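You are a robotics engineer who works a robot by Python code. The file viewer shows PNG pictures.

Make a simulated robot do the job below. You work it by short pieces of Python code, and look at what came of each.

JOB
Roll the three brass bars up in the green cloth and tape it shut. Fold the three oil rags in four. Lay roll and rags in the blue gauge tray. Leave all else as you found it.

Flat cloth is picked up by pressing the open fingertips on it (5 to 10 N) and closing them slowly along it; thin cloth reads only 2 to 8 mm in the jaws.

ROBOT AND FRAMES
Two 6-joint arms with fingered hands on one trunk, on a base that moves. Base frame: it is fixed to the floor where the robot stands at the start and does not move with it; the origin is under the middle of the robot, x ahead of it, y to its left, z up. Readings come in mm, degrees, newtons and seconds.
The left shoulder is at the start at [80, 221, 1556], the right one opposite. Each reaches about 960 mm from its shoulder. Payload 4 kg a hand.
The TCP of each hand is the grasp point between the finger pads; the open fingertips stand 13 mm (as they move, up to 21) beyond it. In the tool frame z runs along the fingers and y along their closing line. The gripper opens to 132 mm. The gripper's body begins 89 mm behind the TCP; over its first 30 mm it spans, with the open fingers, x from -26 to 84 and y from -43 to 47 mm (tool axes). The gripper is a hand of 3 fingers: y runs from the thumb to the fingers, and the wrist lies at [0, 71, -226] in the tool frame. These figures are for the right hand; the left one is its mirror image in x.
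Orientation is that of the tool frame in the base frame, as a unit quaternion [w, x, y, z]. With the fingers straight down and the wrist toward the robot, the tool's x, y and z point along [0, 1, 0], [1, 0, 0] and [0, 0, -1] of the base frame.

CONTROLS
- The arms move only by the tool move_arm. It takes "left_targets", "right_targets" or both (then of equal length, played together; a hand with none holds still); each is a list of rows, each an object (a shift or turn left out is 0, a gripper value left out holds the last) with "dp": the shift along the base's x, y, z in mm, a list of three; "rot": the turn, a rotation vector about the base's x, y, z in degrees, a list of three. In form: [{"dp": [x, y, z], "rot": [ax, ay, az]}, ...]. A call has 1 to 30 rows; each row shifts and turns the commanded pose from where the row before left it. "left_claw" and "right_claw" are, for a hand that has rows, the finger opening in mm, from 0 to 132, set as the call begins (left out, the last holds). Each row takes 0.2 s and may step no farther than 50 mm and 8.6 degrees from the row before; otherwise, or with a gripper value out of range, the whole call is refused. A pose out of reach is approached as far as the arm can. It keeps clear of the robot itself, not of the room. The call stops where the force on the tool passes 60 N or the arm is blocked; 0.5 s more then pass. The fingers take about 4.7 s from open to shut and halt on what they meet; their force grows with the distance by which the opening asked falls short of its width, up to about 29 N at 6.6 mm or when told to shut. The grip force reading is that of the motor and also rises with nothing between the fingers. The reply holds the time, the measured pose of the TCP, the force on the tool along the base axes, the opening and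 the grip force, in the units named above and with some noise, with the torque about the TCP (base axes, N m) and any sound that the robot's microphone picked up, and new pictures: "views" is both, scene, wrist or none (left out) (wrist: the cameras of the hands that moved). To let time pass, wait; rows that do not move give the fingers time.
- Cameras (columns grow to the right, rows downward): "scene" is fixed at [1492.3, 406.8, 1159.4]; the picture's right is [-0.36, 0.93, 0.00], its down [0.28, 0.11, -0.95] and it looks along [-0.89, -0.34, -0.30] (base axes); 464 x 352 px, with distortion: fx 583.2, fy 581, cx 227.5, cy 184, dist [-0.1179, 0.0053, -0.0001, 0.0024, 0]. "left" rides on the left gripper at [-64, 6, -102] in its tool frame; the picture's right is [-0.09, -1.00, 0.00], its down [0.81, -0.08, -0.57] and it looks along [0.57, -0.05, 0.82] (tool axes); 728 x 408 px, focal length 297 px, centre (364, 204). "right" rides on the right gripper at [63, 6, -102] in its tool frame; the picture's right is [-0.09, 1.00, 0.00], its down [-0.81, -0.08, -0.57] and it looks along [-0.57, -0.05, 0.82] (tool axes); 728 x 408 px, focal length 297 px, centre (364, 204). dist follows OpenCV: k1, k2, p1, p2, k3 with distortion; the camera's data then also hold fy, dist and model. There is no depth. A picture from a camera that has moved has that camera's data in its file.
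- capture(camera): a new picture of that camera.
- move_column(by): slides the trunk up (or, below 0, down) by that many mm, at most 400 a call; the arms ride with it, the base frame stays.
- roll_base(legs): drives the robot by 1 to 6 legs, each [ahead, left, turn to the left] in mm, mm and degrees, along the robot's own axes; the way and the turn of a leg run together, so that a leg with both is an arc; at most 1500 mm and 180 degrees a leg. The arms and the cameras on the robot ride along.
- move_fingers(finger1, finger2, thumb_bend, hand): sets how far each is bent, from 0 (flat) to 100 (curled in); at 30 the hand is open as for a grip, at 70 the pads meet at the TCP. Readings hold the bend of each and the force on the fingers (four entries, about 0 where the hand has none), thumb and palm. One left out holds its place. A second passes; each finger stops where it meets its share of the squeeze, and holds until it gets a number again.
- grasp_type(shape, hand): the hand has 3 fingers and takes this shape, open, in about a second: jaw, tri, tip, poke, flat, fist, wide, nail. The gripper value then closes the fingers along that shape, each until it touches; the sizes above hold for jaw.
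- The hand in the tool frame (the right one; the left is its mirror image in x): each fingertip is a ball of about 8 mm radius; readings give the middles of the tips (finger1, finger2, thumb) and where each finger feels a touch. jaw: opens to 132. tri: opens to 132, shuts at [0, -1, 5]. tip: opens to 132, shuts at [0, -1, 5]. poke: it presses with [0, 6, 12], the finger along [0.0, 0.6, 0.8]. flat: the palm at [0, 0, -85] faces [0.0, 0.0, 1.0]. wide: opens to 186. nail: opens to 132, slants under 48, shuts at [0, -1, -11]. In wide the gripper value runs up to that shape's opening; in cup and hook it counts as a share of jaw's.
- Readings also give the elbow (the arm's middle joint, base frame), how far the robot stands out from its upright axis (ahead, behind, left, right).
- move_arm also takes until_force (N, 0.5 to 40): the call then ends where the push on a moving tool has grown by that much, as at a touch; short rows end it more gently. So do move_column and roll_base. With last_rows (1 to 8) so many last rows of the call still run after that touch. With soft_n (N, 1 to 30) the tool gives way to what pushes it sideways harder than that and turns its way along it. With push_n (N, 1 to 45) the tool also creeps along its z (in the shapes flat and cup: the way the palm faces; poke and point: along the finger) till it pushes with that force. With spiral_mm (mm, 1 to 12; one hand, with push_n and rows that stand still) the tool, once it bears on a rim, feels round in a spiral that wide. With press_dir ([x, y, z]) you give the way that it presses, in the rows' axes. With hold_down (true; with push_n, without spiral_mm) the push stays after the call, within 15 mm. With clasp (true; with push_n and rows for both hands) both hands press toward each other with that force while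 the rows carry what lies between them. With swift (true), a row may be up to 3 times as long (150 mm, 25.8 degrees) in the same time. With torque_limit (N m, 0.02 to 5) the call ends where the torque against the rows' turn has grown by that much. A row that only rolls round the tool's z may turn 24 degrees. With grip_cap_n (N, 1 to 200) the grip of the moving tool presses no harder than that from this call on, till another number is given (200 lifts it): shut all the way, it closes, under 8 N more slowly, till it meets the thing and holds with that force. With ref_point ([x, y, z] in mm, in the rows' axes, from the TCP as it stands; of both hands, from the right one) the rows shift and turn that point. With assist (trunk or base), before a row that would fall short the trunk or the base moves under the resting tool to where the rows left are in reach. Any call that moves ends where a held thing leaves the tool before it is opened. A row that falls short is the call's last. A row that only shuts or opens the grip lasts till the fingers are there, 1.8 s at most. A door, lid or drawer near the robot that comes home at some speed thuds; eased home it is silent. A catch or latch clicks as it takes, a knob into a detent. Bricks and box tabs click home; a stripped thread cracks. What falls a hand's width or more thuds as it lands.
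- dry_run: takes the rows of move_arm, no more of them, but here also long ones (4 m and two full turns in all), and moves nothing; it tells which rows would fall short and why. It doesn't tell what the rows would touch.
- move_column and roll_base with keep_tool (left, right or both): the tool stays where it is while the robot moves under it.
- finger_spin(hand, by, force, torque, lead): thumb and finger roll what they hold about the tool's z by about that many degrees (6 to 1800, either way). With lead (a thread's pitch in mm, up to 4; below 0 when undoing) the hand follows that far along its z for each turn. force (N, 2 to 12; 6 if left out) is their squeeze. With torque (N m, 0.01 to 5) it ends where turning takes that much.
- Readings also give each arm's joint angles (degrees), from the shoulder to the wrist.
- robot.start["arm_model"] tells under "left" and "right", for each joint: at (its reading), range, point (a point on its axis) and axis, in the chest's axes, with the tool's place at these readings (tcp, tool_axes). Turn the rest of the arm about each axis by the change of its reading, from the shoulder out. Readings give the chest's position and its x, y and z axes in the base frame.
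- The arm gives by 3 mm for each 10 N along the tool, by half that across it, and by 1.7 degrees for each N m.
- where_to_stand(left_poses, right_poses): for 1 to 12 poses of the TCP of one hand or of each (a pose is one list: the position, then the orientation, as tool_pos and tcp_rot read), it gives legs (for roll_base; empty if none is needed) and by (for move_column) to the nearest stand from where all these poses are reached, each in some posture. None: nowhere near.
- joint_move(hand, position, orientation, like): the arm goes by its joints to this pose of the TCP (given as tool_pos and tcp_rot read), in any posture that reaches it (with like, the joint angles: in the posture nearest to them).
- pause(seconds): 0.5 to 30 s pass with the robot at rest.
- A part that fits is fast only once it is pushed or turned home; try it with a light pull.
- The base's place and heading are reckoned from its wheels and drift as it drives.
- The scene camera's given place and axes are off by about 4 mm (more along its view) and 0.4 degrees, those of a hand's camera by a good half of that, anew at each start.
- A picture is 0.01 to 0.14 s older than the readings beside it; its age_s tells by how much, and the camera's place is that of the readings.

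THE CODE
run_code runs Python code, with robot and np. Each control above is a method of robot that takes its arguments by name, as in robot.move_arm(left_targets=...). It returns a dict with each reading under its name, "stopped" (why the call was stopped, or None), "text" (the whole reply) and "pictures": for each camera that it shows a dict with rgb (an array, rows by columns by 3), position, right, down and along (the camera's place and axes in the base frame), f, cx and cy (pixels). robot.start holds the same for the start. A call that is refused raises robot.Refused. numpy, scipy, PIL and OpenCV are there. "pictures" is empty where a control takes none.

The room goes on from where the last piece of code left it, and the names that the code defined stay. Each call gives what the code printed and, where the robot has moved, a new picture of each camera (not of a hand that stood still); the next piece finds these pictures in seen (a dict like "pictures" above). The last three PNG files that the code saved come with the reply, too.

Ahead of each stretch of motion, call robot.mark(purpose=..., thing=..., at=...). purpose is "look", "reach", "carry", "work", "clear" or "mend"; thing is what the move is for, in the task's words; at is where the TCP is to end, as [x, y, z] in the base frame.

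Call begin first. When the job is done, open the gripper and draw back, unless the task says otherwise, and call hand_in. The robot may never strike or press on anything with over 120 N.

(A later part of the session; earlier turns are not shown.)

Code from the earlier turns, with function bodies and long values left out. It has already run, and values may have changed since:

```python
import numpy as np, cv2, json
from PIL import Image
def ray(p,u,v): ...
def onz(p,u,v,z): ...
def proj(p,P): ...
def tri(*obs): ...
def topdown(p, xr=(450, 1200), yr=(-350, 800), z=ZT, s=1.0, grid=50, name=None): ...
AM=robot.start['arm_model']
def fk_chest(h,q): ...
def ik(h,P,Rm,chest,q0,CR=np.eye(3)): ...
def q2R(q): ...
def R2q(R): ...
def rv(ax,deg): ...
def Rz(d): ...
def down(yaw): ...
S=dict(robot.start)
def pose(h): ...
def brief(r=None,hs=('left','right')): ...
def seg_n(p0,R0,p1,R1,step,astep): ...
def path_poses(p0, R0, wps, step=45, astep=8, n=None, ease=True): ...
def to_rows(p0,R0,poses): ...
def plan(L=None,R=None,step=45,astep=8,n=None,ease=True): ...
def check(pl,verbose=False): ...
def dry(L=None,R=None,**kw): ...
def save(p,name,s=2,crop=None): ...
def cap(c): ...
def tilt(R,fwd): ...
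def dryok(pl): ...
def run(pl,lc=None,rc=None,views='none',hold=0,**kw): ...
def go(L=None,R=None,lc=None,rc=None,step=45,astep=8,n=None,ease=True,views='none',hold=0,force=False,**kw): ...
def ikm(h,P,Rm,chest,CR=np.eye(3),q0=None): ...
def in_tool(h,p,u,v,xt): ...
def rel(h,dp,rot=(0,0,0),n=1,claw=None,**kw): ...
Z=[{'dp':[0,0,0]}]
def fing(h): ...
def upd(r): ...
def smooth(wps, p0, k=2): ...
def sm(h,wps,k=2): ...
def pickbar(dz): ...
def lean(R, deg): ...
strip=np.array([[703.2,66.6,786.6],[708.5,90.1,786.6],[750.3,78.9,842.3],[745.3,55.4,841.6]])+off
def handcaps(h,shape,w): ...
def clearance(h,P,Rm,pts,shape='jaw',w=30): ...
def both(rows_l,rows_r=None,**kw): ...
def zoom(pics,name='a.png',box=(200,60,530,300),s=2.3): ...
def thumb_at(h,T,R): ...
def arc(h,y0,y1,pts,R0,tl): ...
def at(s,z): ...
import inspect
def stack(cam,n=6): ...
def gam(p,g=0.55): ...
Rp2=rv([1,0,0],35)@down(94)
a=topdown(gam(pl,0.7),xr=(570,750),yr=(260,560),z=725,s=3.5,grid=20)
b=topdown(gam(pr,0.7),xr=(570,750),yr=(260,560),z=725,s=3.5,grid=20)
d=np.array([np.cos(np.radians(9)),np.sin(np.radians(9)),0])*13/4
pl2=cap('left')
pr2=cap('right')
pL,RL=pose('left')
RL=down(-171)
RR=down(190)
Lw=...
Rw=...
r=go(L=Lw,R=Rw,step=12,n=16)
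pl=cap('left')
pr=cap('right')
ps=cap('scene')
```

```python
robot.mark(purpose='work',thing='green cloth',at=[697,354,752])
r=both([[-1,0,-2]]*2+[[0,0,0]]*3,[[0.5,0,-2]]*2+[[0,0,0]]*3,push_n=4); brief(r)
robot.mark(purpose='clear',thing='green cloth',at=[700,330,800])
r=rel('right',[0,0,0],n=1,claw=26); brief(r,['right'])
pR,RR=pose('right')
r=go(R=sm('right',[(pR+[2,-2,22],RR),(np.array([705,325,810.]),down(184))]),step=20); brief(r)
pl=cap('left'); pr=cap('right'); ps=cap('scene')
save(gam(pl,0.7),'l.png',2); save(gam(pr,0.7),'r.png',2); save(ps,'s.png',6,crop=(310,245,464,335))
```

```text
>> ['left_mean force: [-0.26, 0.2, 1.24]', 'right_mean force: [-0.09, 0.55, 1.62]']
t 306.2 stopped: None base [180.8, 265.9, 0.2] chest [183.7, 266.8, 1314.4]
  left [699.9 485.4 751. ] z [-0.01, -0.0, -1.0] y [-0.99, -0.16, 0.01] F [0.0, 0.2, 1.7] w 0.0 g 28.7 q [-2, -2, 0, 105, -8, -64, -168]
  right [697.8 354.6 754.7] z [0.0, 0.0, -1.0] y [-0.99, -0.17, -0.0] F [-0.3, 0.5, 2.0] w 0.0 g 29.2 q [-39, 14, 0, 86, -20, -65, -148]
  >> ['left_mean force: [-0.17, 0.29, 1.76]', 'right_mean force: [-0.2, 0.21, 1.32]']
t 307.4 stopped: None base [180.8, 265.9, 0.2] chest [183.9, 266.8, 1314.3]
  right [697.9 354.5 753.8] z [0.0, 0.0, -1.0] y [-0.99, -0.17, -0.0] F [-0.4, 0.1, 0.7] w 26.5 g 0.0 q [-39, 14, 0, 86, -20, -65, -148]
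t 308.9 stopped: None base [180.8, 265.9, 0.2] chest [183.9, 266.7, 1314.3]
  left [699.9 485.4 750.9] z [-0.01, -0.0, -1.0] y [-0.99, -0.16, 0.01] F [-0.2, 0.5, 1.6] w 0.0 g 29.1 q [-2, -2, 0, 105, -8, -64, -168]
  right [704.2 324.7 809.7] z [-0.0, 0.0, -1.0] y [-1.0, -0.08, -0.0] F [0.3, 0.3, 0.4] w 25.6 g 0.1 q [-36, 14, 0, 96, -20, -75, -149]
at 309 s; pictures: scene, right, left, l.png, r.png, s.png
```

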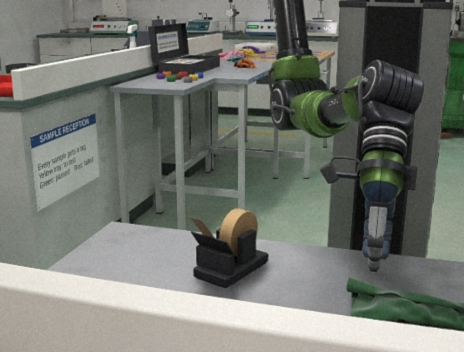

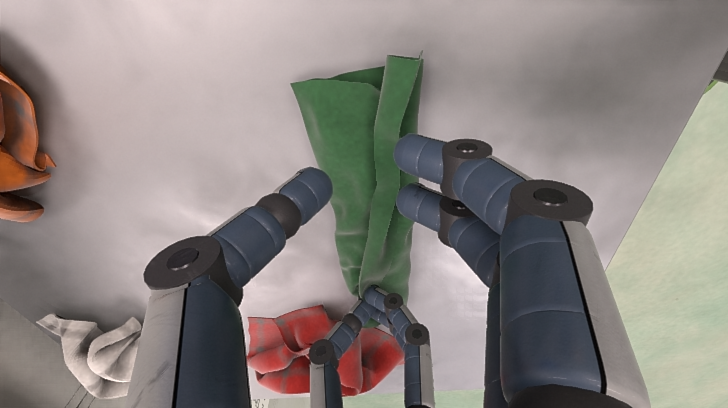

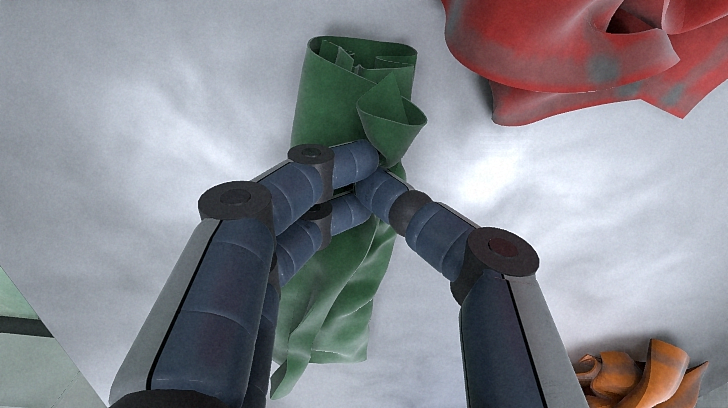

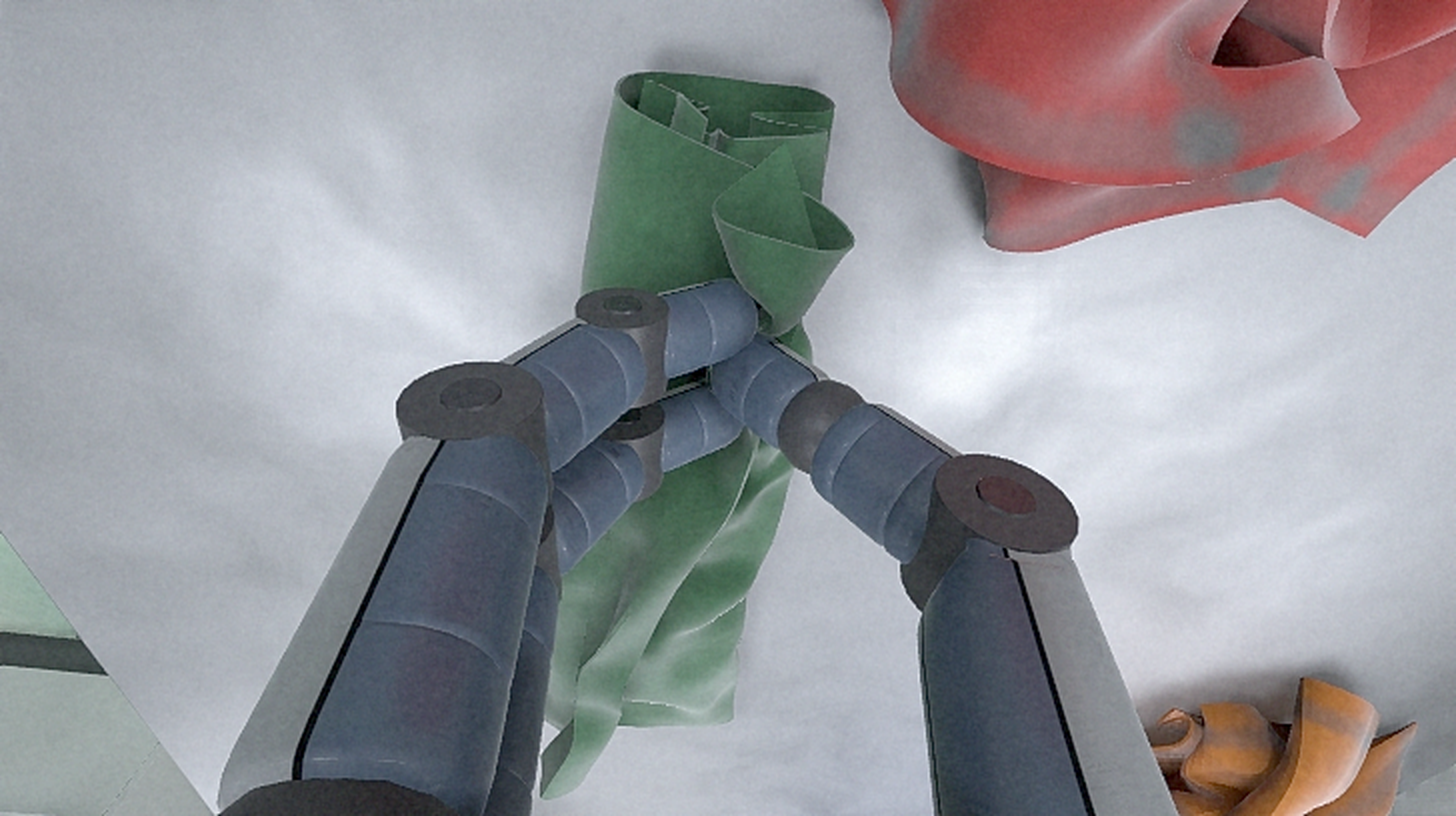

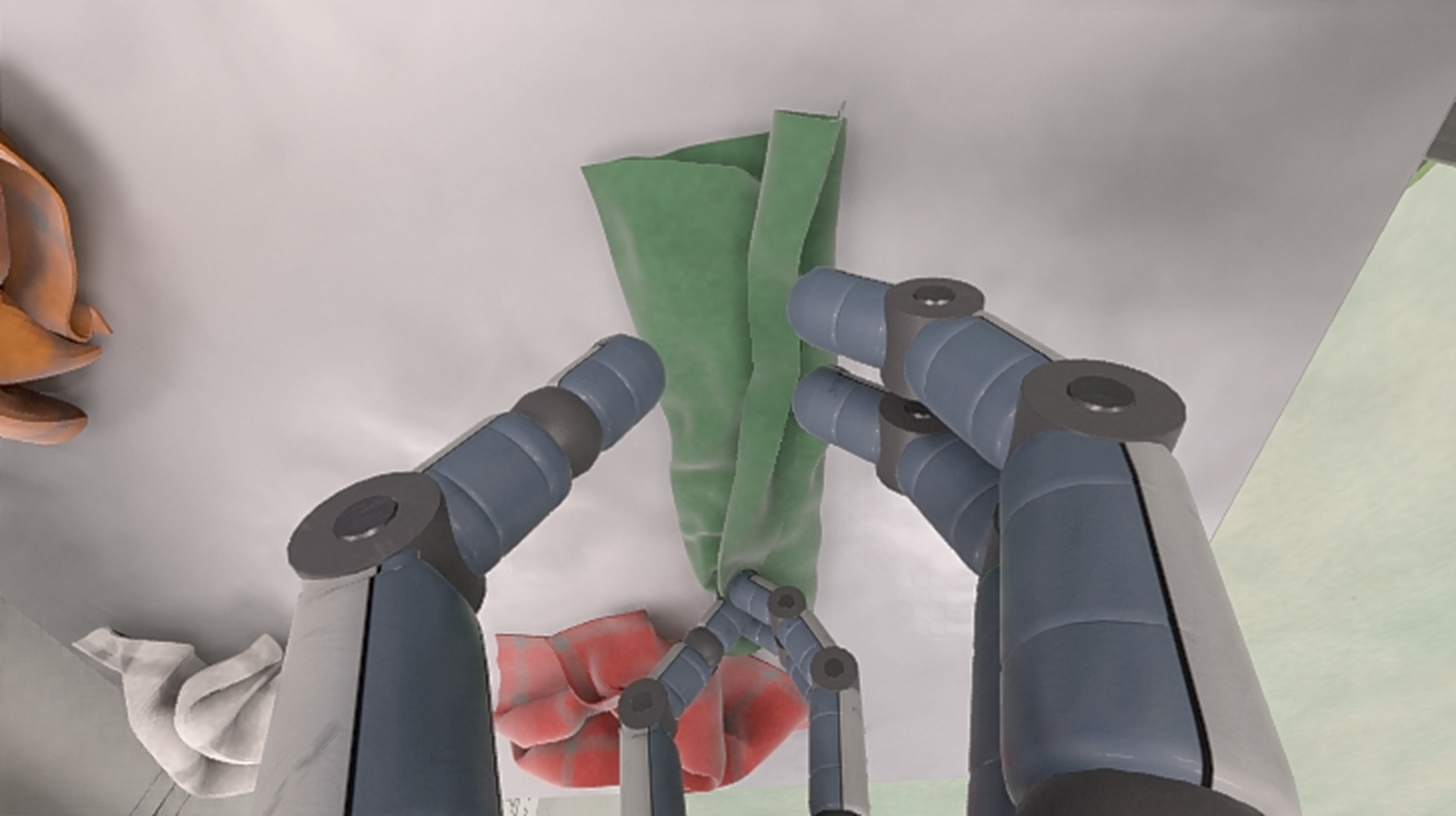

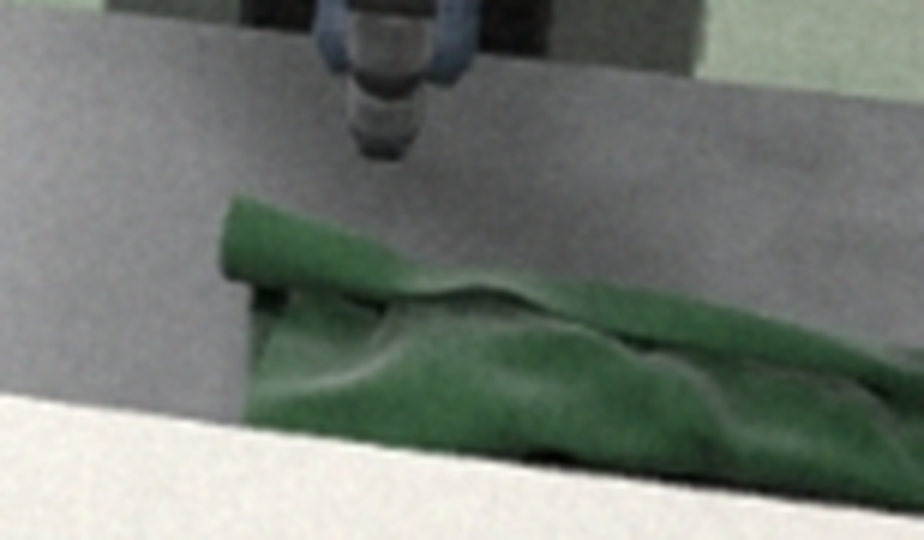

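```python
print(strip)
for j in AM['right']['joints'] if 'joints' in AM['right'] else []: print(j.get('range'))
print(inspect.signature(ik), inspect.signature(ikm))
st=np.array(strip,float) if not isinstance(strip,dict) else np.array(list(strip.values()),float)
o=np.argsort(st[:,2]); root=st[o[:2]].mean(0); tip=st[o[2:]].mean(0)
s_=(tip-root)/np.linalg.norm(tip-root); 
w_=np.cross([0,0,1],s_); w_/=np.linalg.norm(w_); n_=np.cross(s_,w_)
print(root,tip,s_.round(2),w_.round(2),n_.round(2))
Rg=np.column_stack([np.cross(n_,-s_),n_,-s_]); print(np.linalg.det(Rg),Rg.round(2))
for back in (0,10,20):
    Rg2=Rg@rv([1,0,0],back)
    G=tip+s_*30
    pl_=plan(None,sm('right',[(np.array([740,220,870.]),down(172)),(G+[10,30,15],Rg2),(G,Rg2)]),45,8,None,True)
    print(back,Rg2[:,2].round(2),dryok(pl_)); 
    if not dryok(pl_): check(pl_)
```

```text
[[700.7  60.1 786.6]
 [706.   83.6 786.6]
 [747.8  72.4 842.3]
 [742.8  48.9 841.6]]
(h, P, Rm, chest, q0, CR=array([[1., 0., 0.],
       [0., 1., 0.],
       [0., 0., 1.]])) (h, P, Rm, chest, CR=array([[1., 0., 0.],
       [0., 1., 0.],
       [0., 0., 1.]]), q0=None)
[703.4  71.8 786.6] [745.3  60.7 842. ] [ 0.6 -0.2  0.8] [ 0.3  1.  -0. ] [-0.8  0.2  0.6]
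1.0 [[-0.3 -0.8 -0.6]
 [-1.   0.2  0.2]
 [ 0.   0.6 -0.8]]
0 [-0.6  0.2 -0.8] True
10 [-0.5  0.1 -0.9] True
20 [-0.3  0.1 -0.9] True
at 309 s; pictures: scene
```

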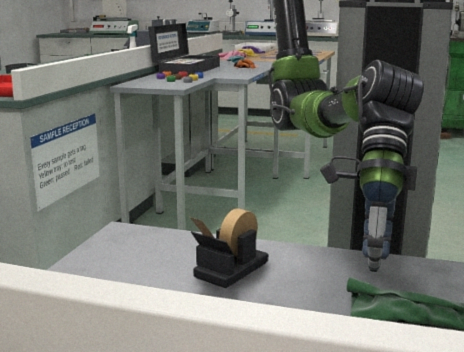

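```python
G=tip+s_*30
robot.mark(purpose='reach',thing='tape strip',at=(tip-s_*4).round().tolist())
r=go(R=sm('right',[(np.array([735,220,880.]),tilt(down(172),-15)),(G+[14,20,22],Rg),(G,Rg)]),rc=24); brief(r)
pr=stack('right',3); ps=stack('scene',3)
q=dict(pr); im=pr['rgb'].copy()
for u,v in proj(pr,st): cv2.circle(im,(int(round(u)),int(round(v))),1,(255,0,0),-1)
q['rgb']=im; save(q,'r.png',2); save(ps,'s.png',8,crop=(150,170,270,290))
```

```text
t 310.9 stopped: None base [180.8, 265.9, 0.2] chest [184.5, 265.7, 1314.5]
  left [699.5 484.8 751.1] z [-0.01, -0.0, -1.0] y [-0.99, -0.16, 0.01] F [-0.2, 0.5, 0.9] w 0.0 g 29.2 q [-2, -2, 0, 105, -8, -64, -168]
  right [764.   55.1 866.1] z [-0.6, 0.16, -0.78] y [-0.76, 0.21, 0.62] F [-0.8, 1.5, 2.9] w 23.8 g 0.0 q [1, 34, 0, 72, -1, -105, -166]
at 311 s; pictures: scene, right, r.png, s.png
```

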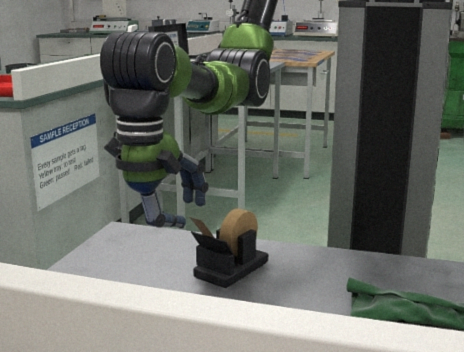

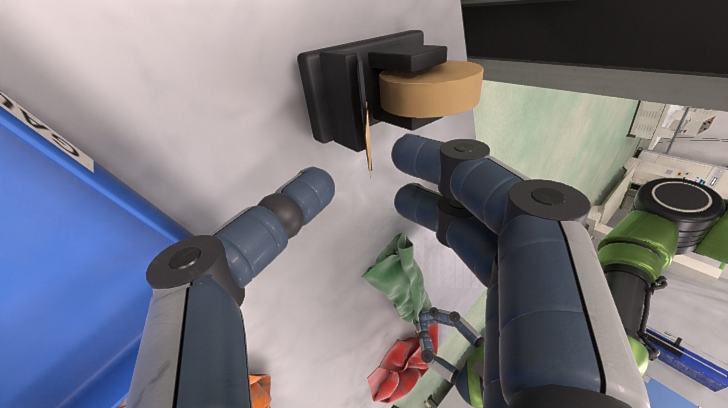

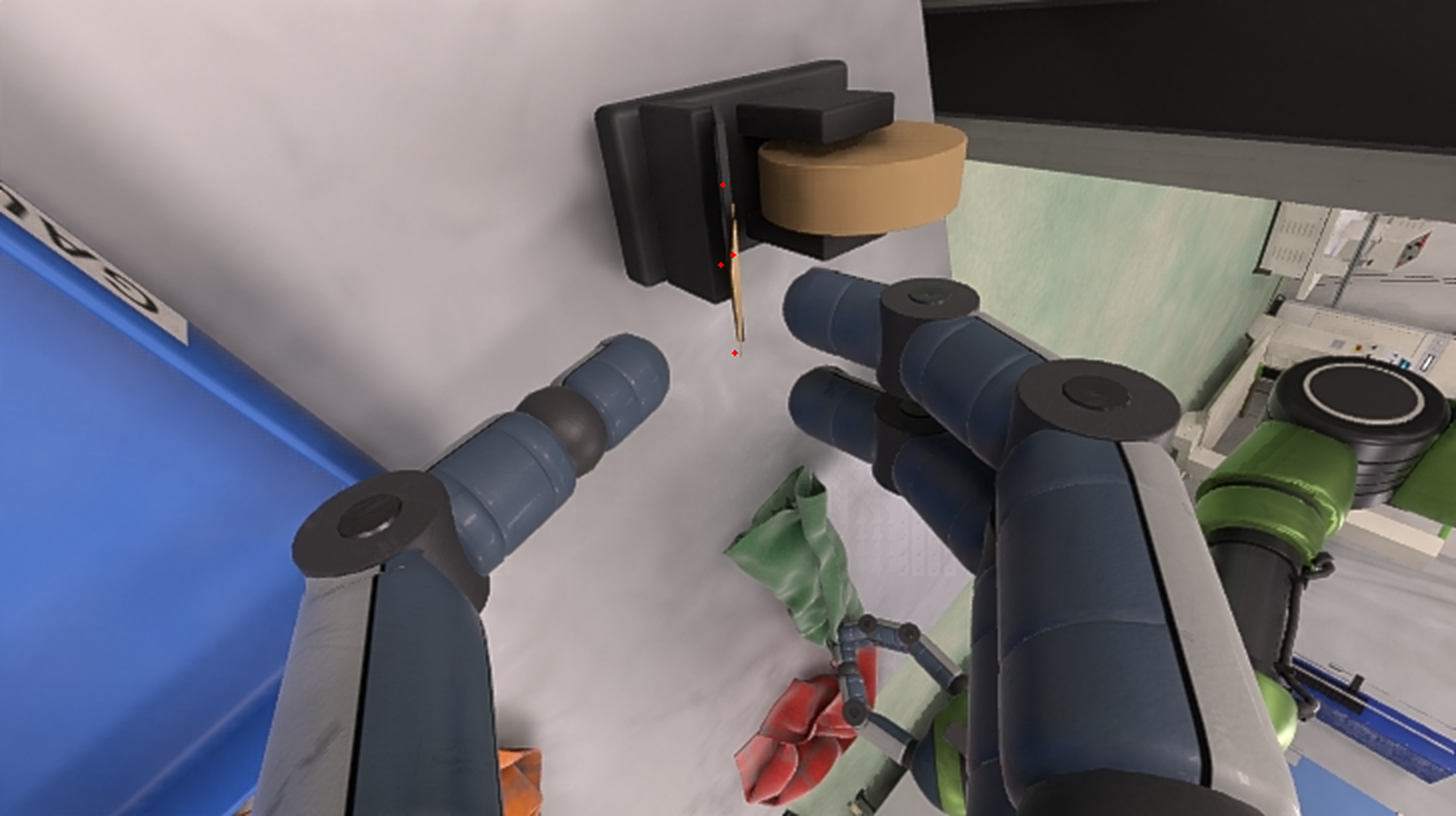

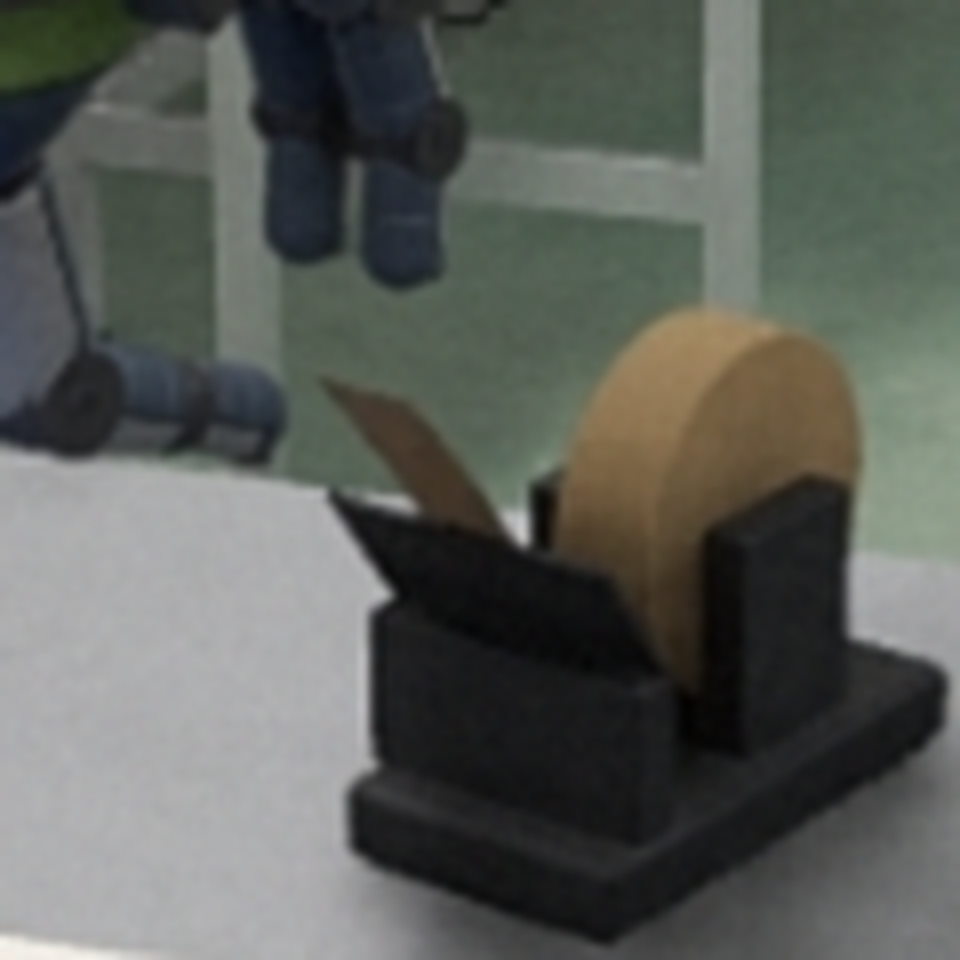

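```python
save(pr,'r.png',10,crop=(335,90,405,190))
for uv in [(370.5,171),(370.5,177)]:
    X=tri((ps,201,220.3),(pr,*uv)); print(uv,X, (X[0]-tip)@np.column_stack([s_,w_,n_]))
print(proj(ps,st).round(1), proj(pr,st).round(1))
for nm,T in zip(('f1','f2','th'),S['right_fingertips']):
    p,R=pose('right'); P_=p+R@np.array(T); print(nm,proj(ps,P_).round(1),proj(pr,P_).round(1))
```

```text
(370.5, 171) (array([742.6,  74.6, 840.7]), [1.7, 1.7]) [-4.8 12.8  4.1]
(370.5, 177) (array([745.1,  76.1, 842.2]), [1.2, 1.2]) [-2.4 14.9  3.4]
[[202.9 242.5]
 [215.2 245.8]
 [197.5 221.2]
 [184.7 218.5]] [[361.   92.1]
 [365.5 126.7]
 [367.2 175.6]
 [359.6 131.6]]
f1 [[183.3 197.4]] [[411.1 148.8]]
f2 [[196.3 201.4]] [[409.3 200.7]]
th [[175.9 221. ]] [[312.8 186.3]]
at 311 s; pictures: r.png
```

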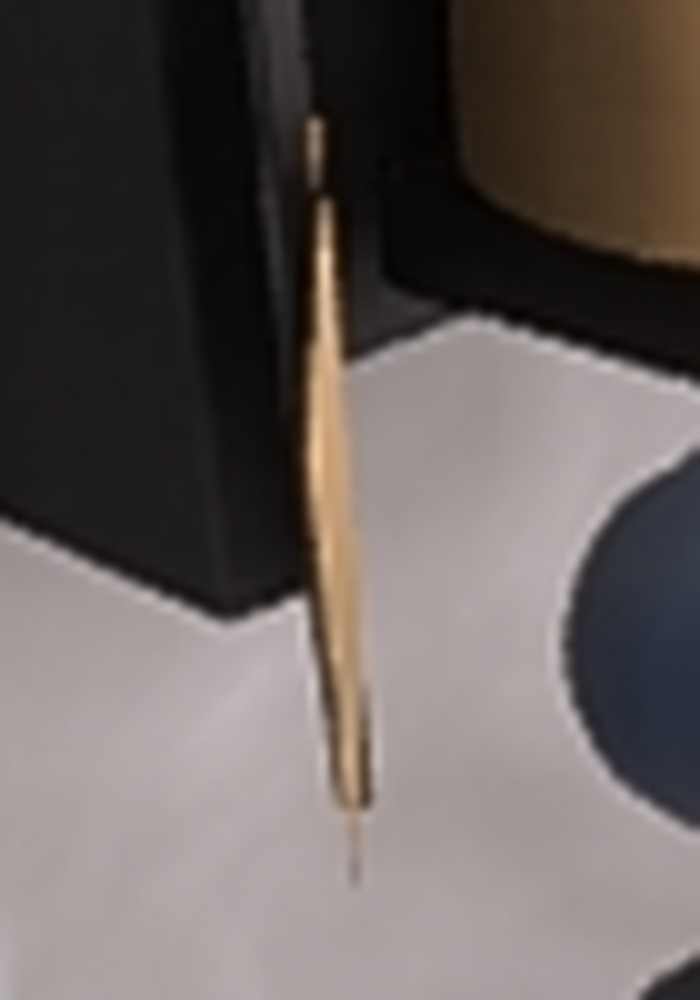

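```python
G1=tip-s_*6+n_*2+w_*0.5
robot.mark(purpose='reach',thing='tape strip',at=G1.round().tolist())
r=go(R=[(G1,Rg)],step=10,rc=18); brief(r,['right'])
pr0=cap('right')
r=upd(robot.move_arm(right_targets=Z*6,right_claw=0,grip_cap_n=12)); brief(r,['right']); fing('right')
pr=cap('right'); ps=stack('scene',3)
zoom([pr0,pr],'a.png',box=(280,70,460,250),s=4); save(ps,'s.png',8,crop=(150,170,270,290))
```

```text
t 312.4 stopped: None base [180.8, 265.9, 0.2] chest [184.7, 265.9, 1314.5]
  right [739.8  62.6 838.2] z [-0.59, 0.16, -0.79] y [-0.76, 0.2, 0.62] F [0.2, 0.9, 2.7] w 16.7 g 0.1 q [0, 29, 0, 76, 0, -104, -166]
t 314.1 stopped: None base [180.8, 265.9, 0.2] chest [184.6, 265.8, 1314.4]
  right [739.2  62.5 837.5] z [-0.6, 0.16, -0.79] y [-0.76, 0.2, 0.62] F [-2.1, 1.2, 2.3] w 0.0 g 11.7 q [0, 29, 0, 76, 0, -103, -166]
   tips [[11.6, 4.3, 4.0], [-11.6, 4.0, 5.2], [0.1, -5.1, 4.8]] ff [0.0, 0.0, 0.1, 0.0, 0.1, 0.0] touch None T [-0.2, -0.15, 0.04]
at 314 s; pictures: scene, right, a.png, s.png
```

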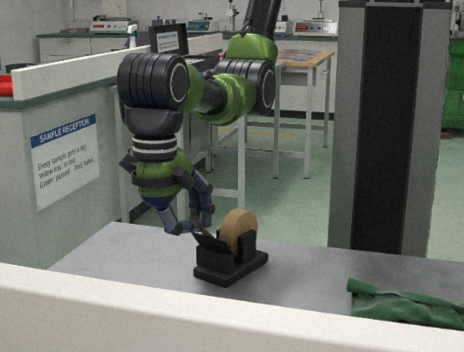

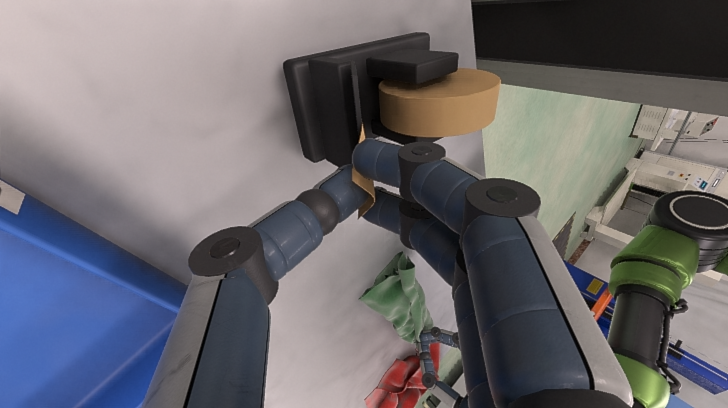

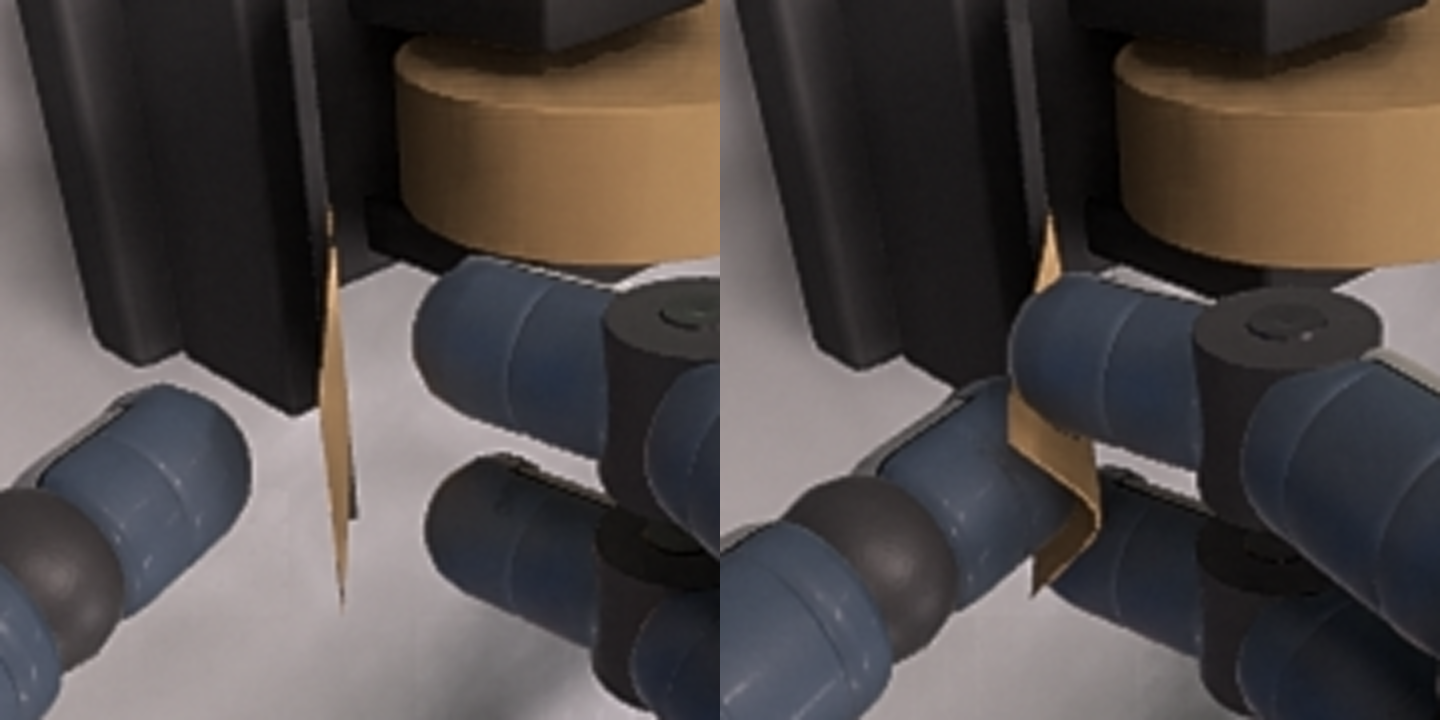

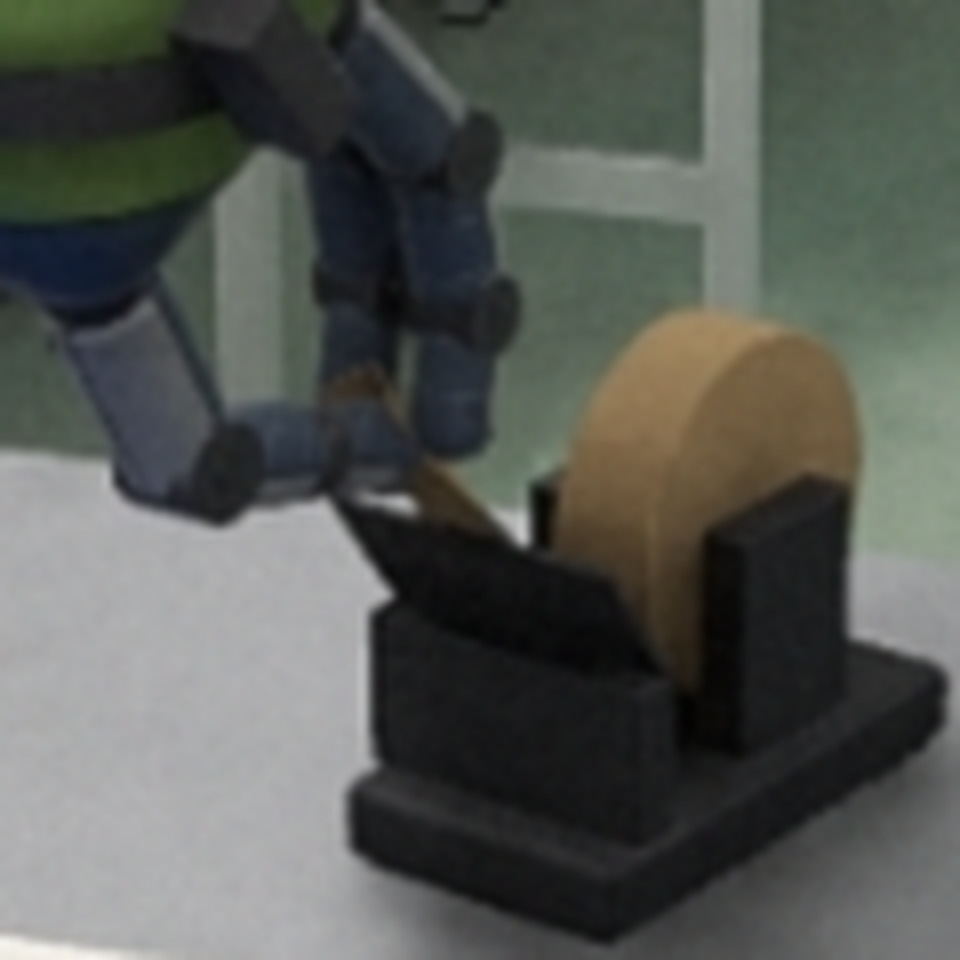

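```python
robot.mark(purpose='work',thing='tape strip',at=[708,70,885])
pR,RR=pose('right'); Pv=root+s_*20
wp=[]
for a,rad in [(10,45),(20,47),(30,50),(39,54)]:
    Q=rv(w_,-a); wp.append((Pv+Q@((pR-Pv)/np.linalg.norm(pR-Pv))*rad,Q@RR))
print(np.linalg.norm(pR-Pv),[w[0].round(0) for w in wp], wp[-1][1][:,2])
wp.append((wp[-1][0]+[-8,2,14],wp[-1][1])); wp.append((wp[-1][0]+[0,0,14],wp[-1][1]))
r=go(R=wp,step=7,astep=6,until_force=12); brief(r,['right']); fing('right')
pr=cap('right'); ps=stack('scene',3)
zoom([pr],'a.png',box=(260,30,480,250),s=4); save(ps,'s.png',8,crop=(150,170,270,290))
```

```text
42.975134293272276 [array([734.,  64., 843.]), array([727.,  66., 848.]), array([720.,  68., 852.]), array([712.,  70., 856.])] [ 0. -0. -1.]
t 317.3 stopped: None base [180.8, 265.9, 0.2] chest [183.8, 266.0, 1314.4]
  right [704.6  71.7 885.7] z [0.01, 0.0, -1.0] y [-0.97, 0.26, -0.01] F [-0.2, 0.4, 0.3] w 0.0 g 12.2 q [-7, 5, 0, 120, -14, -87, -162]
   tips [[12.2, 5.6, 4.6], [-11.6, 4.0, 5.2], [-0.1, -5.3, 3.5]] ff [0.0, 0.0, 0.0, 0.0, 0.0, 0.0] touch None T [-0.08, -0.03, -0.05]
at 317 s; pictures: scene, right, a.png, s.png
```

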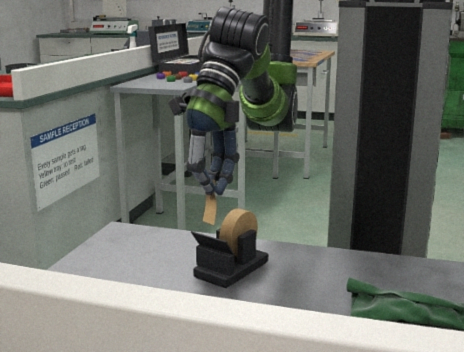

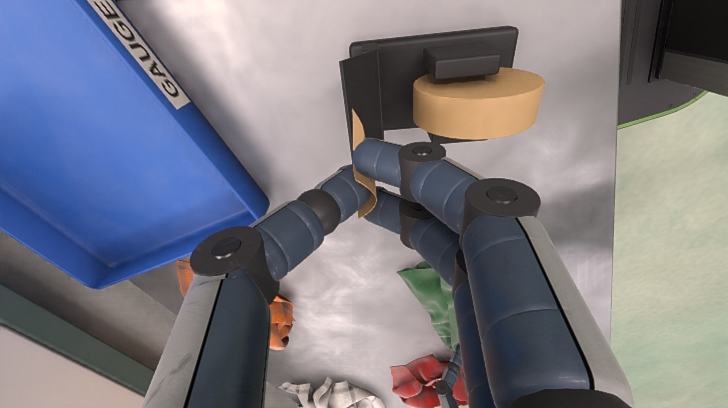

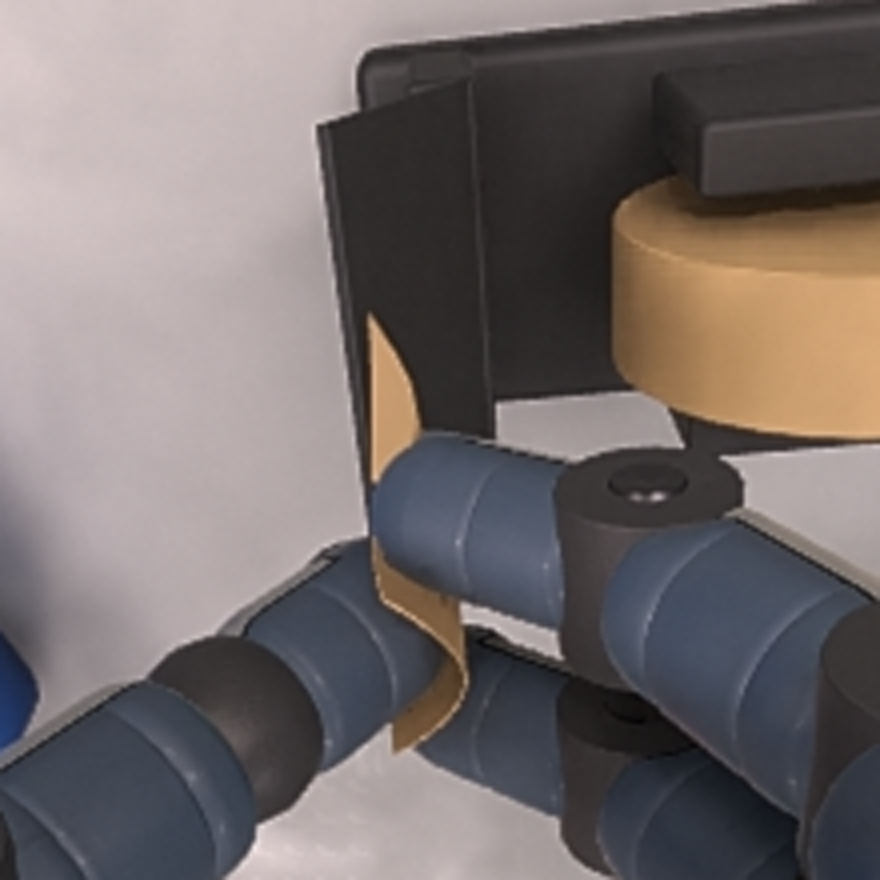

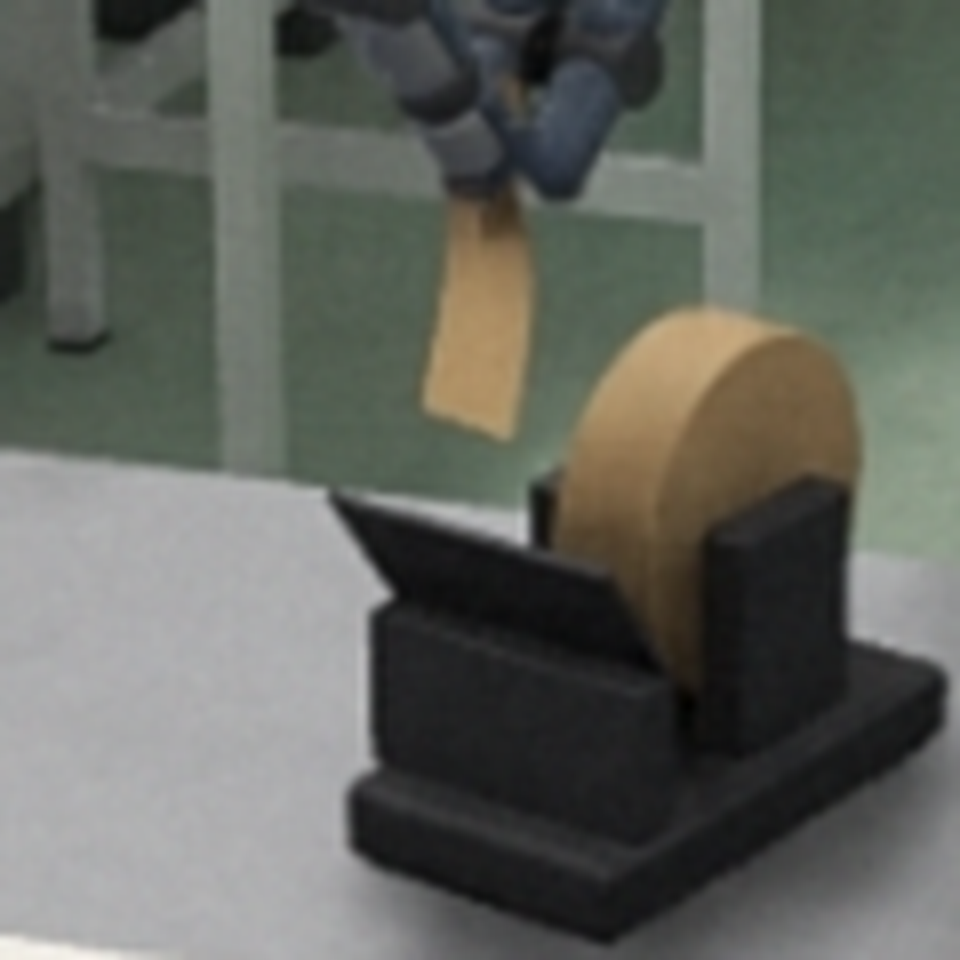

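```python
p,R=pose('right')
X=tri((ps,150+424/8-4.4,170+405/8),(pr,352.5,108.2)); print(X, ((X[0]-p)@R).round(1))
pl=stack('left',3); ps=stack('scene',3)
topdown(gam(pl,0.7),xr=(640,750),yr=(300,480),z=748,s=6,grid=10,name='a.png')
def RB(psi,t): return Rz(psi)@tilt(down(0),t)
for psi,t in [(15,65),(22,65),(28,65)]:
    Rb=RB(psi,t); Pb=np.array([720,418,770.])-Rb[:,2]*63
    Rw=sm('right',[(np.array([700,130,905.]),Rz(140)@tilt(down(0),0)),(np.array([680,240,890.]),tilt(down(80),25)),(Pb+[-10,-40,45],RB(psi+15,50)),(Pb,Rb)])
    pl_=plan(None,Rw,45,8,None,True); ok=dryok(pl_); 
    print(psi,ok,Pb.round(),'wrist',(Pb+Rb@[0,71,-226]).round(),'cam',(Pb+Rb@[75,6,-102]).round())
    if not ok: check(pl_)
pL,RL=pose('left'); print('left wrist',(pL+RL@[0,71,-226]).round(),S['left_elbow'])
```

```text
(array([707. ,  56.5, 826.3]), [0.5, 0.5]) [14.3 -5.4 59.4]
DRY: ['right hand would fall short: row 10, 11, 12, 13, 14, 15, 16 (row 10: joint 5 at its end (1 is at the shoulder); short by 11.0 mm and 5.0 degrees; another posture of the arm reaches the last pose; with assist the robot looks for a place from which the rows are in reach)']
15 False [665. 403. 797.] wrist [496. 358. 956.] cam [559. 452. 845.]
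  IK short right 8 [687. 199. 896.] [ -31.    9.    0.  114.  -48. -112.  -90.] 9
  IK short right 9 [685. 213. 893.] [ -32.    8.    0.  113.  -46. -112.  -80.] 24
  IK short right 10 [682. 228. 890.] [ -33.    7.    0.  112.  -45. -112.  -70.] 37
  IK short right 11 [679. 243. 885.] [ -34.    6.    0.  112.  -41. -112.  -60.] 46
  IK short right 12 [676. 258. 881.] [ -35.    5.    0.  111.  -37. -112.  -50.] 53
  IK short right 13 [673. 273. 876.] [ -36.    5.    0.  111.  -31. -112.  -40.] 54
  IK short right 14 [670. 289. 871.] [ -37.    4.    0.  111.  -26. -112.  -30.] 50
  IK short right 15 [667. 304. 865.] [ -38.    4.    0.  111.  -20. -112.  -21.] 40
  IK short right 16 [664. 319. 859.] [ -39.    4.    0.  111.  -15. -112.  -12.] 27
  IK short right 17 [662. 334. 852.] [ -40.    5.    0.  111.  -10. -112.   -4.] 8
DRY: ['right hand would fall short: row 10, 11, 12, 13, 14, 15 (row 10: joint 5 at its end (1 is at the shoulder); short by 14.0 mm and 7.0 degrees; another posture of the arm reaches the last pose; with assist the robot looks for a place from which the rows are in reach)']
22 False [667. 397. 797.] wrist [505. 331. 956.] cam [556. 432. 845.]
  IK short right 8 [687. 202. 895.] [ -31.    9.    0.  113.  -47. -112.  -88.] 12
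  IK short right 9 [684. 216. 892.] [ -32.    8.    0.  113.  -46. -112.  -78.] 26
  IK short right 10 [681. 231. 888.] [ -33.    7.    0.  112.  -44. -112.  -68.] 39
  IK short right 11 [678. 247. 884.] [ -34.    6.    0.  112.  -39. -112.  -58.] 48
  IK short right 12 [675. 263. 879.] [ -35.    5.    0.  111.  -34. -112.  -47.] 52
  IK short right 13 [672. 279. 873.] [ -35.    5.    0.  111.  -28. -112.  -37.] 50
  IK short right 14 [669. 295. 867.] [ -36.    4.    0.  111.  -22. -112.  -29.] 42
  IK short right 15 [666. 310. 861.] [ -37.    4.    0.  111.  -16. -112.  -20.] 29
  IK short right 16 [664. 326. 853.] [ -37.    4.    0.  111.  -10. -112.  -12.] 10
DRY: ['right hand would fall short: row 10, 11, 12, 13, 14, 15 (row 10: joint 5 at its end (1 is at the shoulder); short by 11.0 mm and 5.0 degrees; another posture of the arm reaches the last pose; with assist the robot looks for a place from which the rows are in reach)']
28 False [670. 391. 797.] wrist [515. 309. 956.] cam [555. 415. 845.]
  IK short right 8 [687. 199. 896.] [ -31.    9.    0.  114.  -48. -112.  -90.] 9
  IK short right 9 [685. 214. 892.] [ -32.    8.    0.  113.  -46. -112.  -80.] 23
  IK short right 10 [682. 228. 889.] [ -33.    7.    0.  112.  -44. -112.  -70.] 36
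  IK short right 11 [679. 244. 885.] [ -33.    6.    0.  112.  -40. -112.  -60.] 45
  IK short right 12 [676. 260. 880.] [ -34.    5.    0.  111.  -35. -112.  -50.] 50
  IK short right 13 [673. 276. 874.] [ -35.    5.    0.  111.  -29. -112.  -41.] 48
  IK short right 14 [671. 291. 868.] [ -35.    4.    0.  111.  -22. -112.  -33.] 40
  IK short right 15 [668. 307. 861.] [ -35.    4.    0.  112.  -16. -112.  -26.] 27
  IK short right 16 [666. 322. 853.] [ -36.    4.    0.  112.  -10. -112.  -19.] 9
left wrist [631. 474. 977.] [288.0, 486.0, 938.0]
at 317 s; pictures: scene, a.png
```

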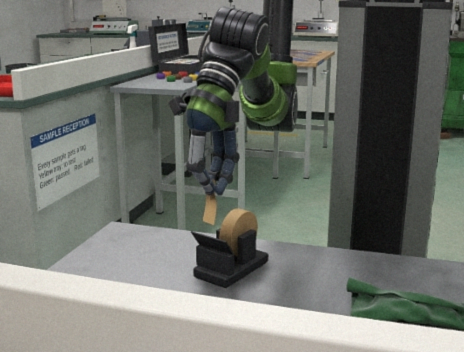

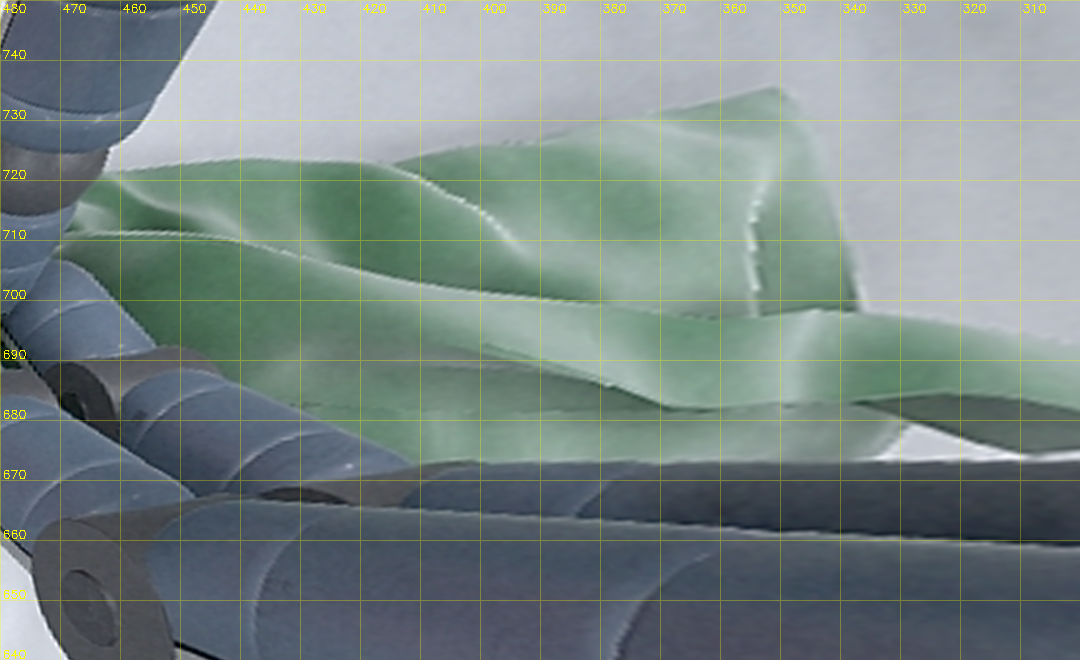

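```python
END=np.array([2,-3,60.])
Rb=RB(22,64); Pb=np.array([734,412,768.])-Rb@END
Rw=sm('right',[(np.array([705,115,905.]),tilt(down(150),18)),(np.array([695,200,895.]),tilt(down(100),48)),(np.array([680,300,855.]),tilt(down(55),62)),(Pb+[-5,-25,18],RB(26,62)),(Pb,Rb)])
pl_=plan(None,Rw,45,8,None,True); ok=dryok(pl_); print(ok,Pb)
if ok:
    robot.mark(purpose='carry',thing='tape strip',at=Pb.round().tolist())
    r=go(R=Rw); brief(r); fing('right')
    pl=stack('left',3); ps=stack('scene',3); pr=stack('right',3)
    save(gam(pl,0.7),'l.png',5,crop=(220,190,480,408)); save(gam(pr,0.7),'r.png',2); save(ps,'s.png',6,crop=(310,225,464,335))
else: check(pl_)
```

```text
True [686.  390.4 797. ]
t 322.3 stopped: None base [180.8, 265.9, 0.2] chest [183.5, 267.0, 1314.4]
  left [700.  485.4 750.8] z [-0.01, -0.0, -1.0] y [-0.99, -0.16, 0.01] F [-0.2, 0.2, 1.4] w 0.0 g 29.0 q [-2, -2, 0, 105, -8, -64, -168]
  right [685.2 391.3 797. ] z [0.83, 0.34, -0.44] y [0.41, 0.17, 0.9] F [0.1, -2.1, 0.1] w 0.0 g 11.8 q [-47, 1, 0, 99, -10, -78, 24]
   tips [[12.2, 5.6, 4.6], [-11.9, 2.9, 4.4], [-0.3, -3.7, 3.0]] ff [0.1, 0.0, 0.0, 0.0, 0.1, 0.1] touch None T [0.2, -0.14, 0.19]
at 322 s; pictures: scene, right, l.png, r.png, s.png
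```

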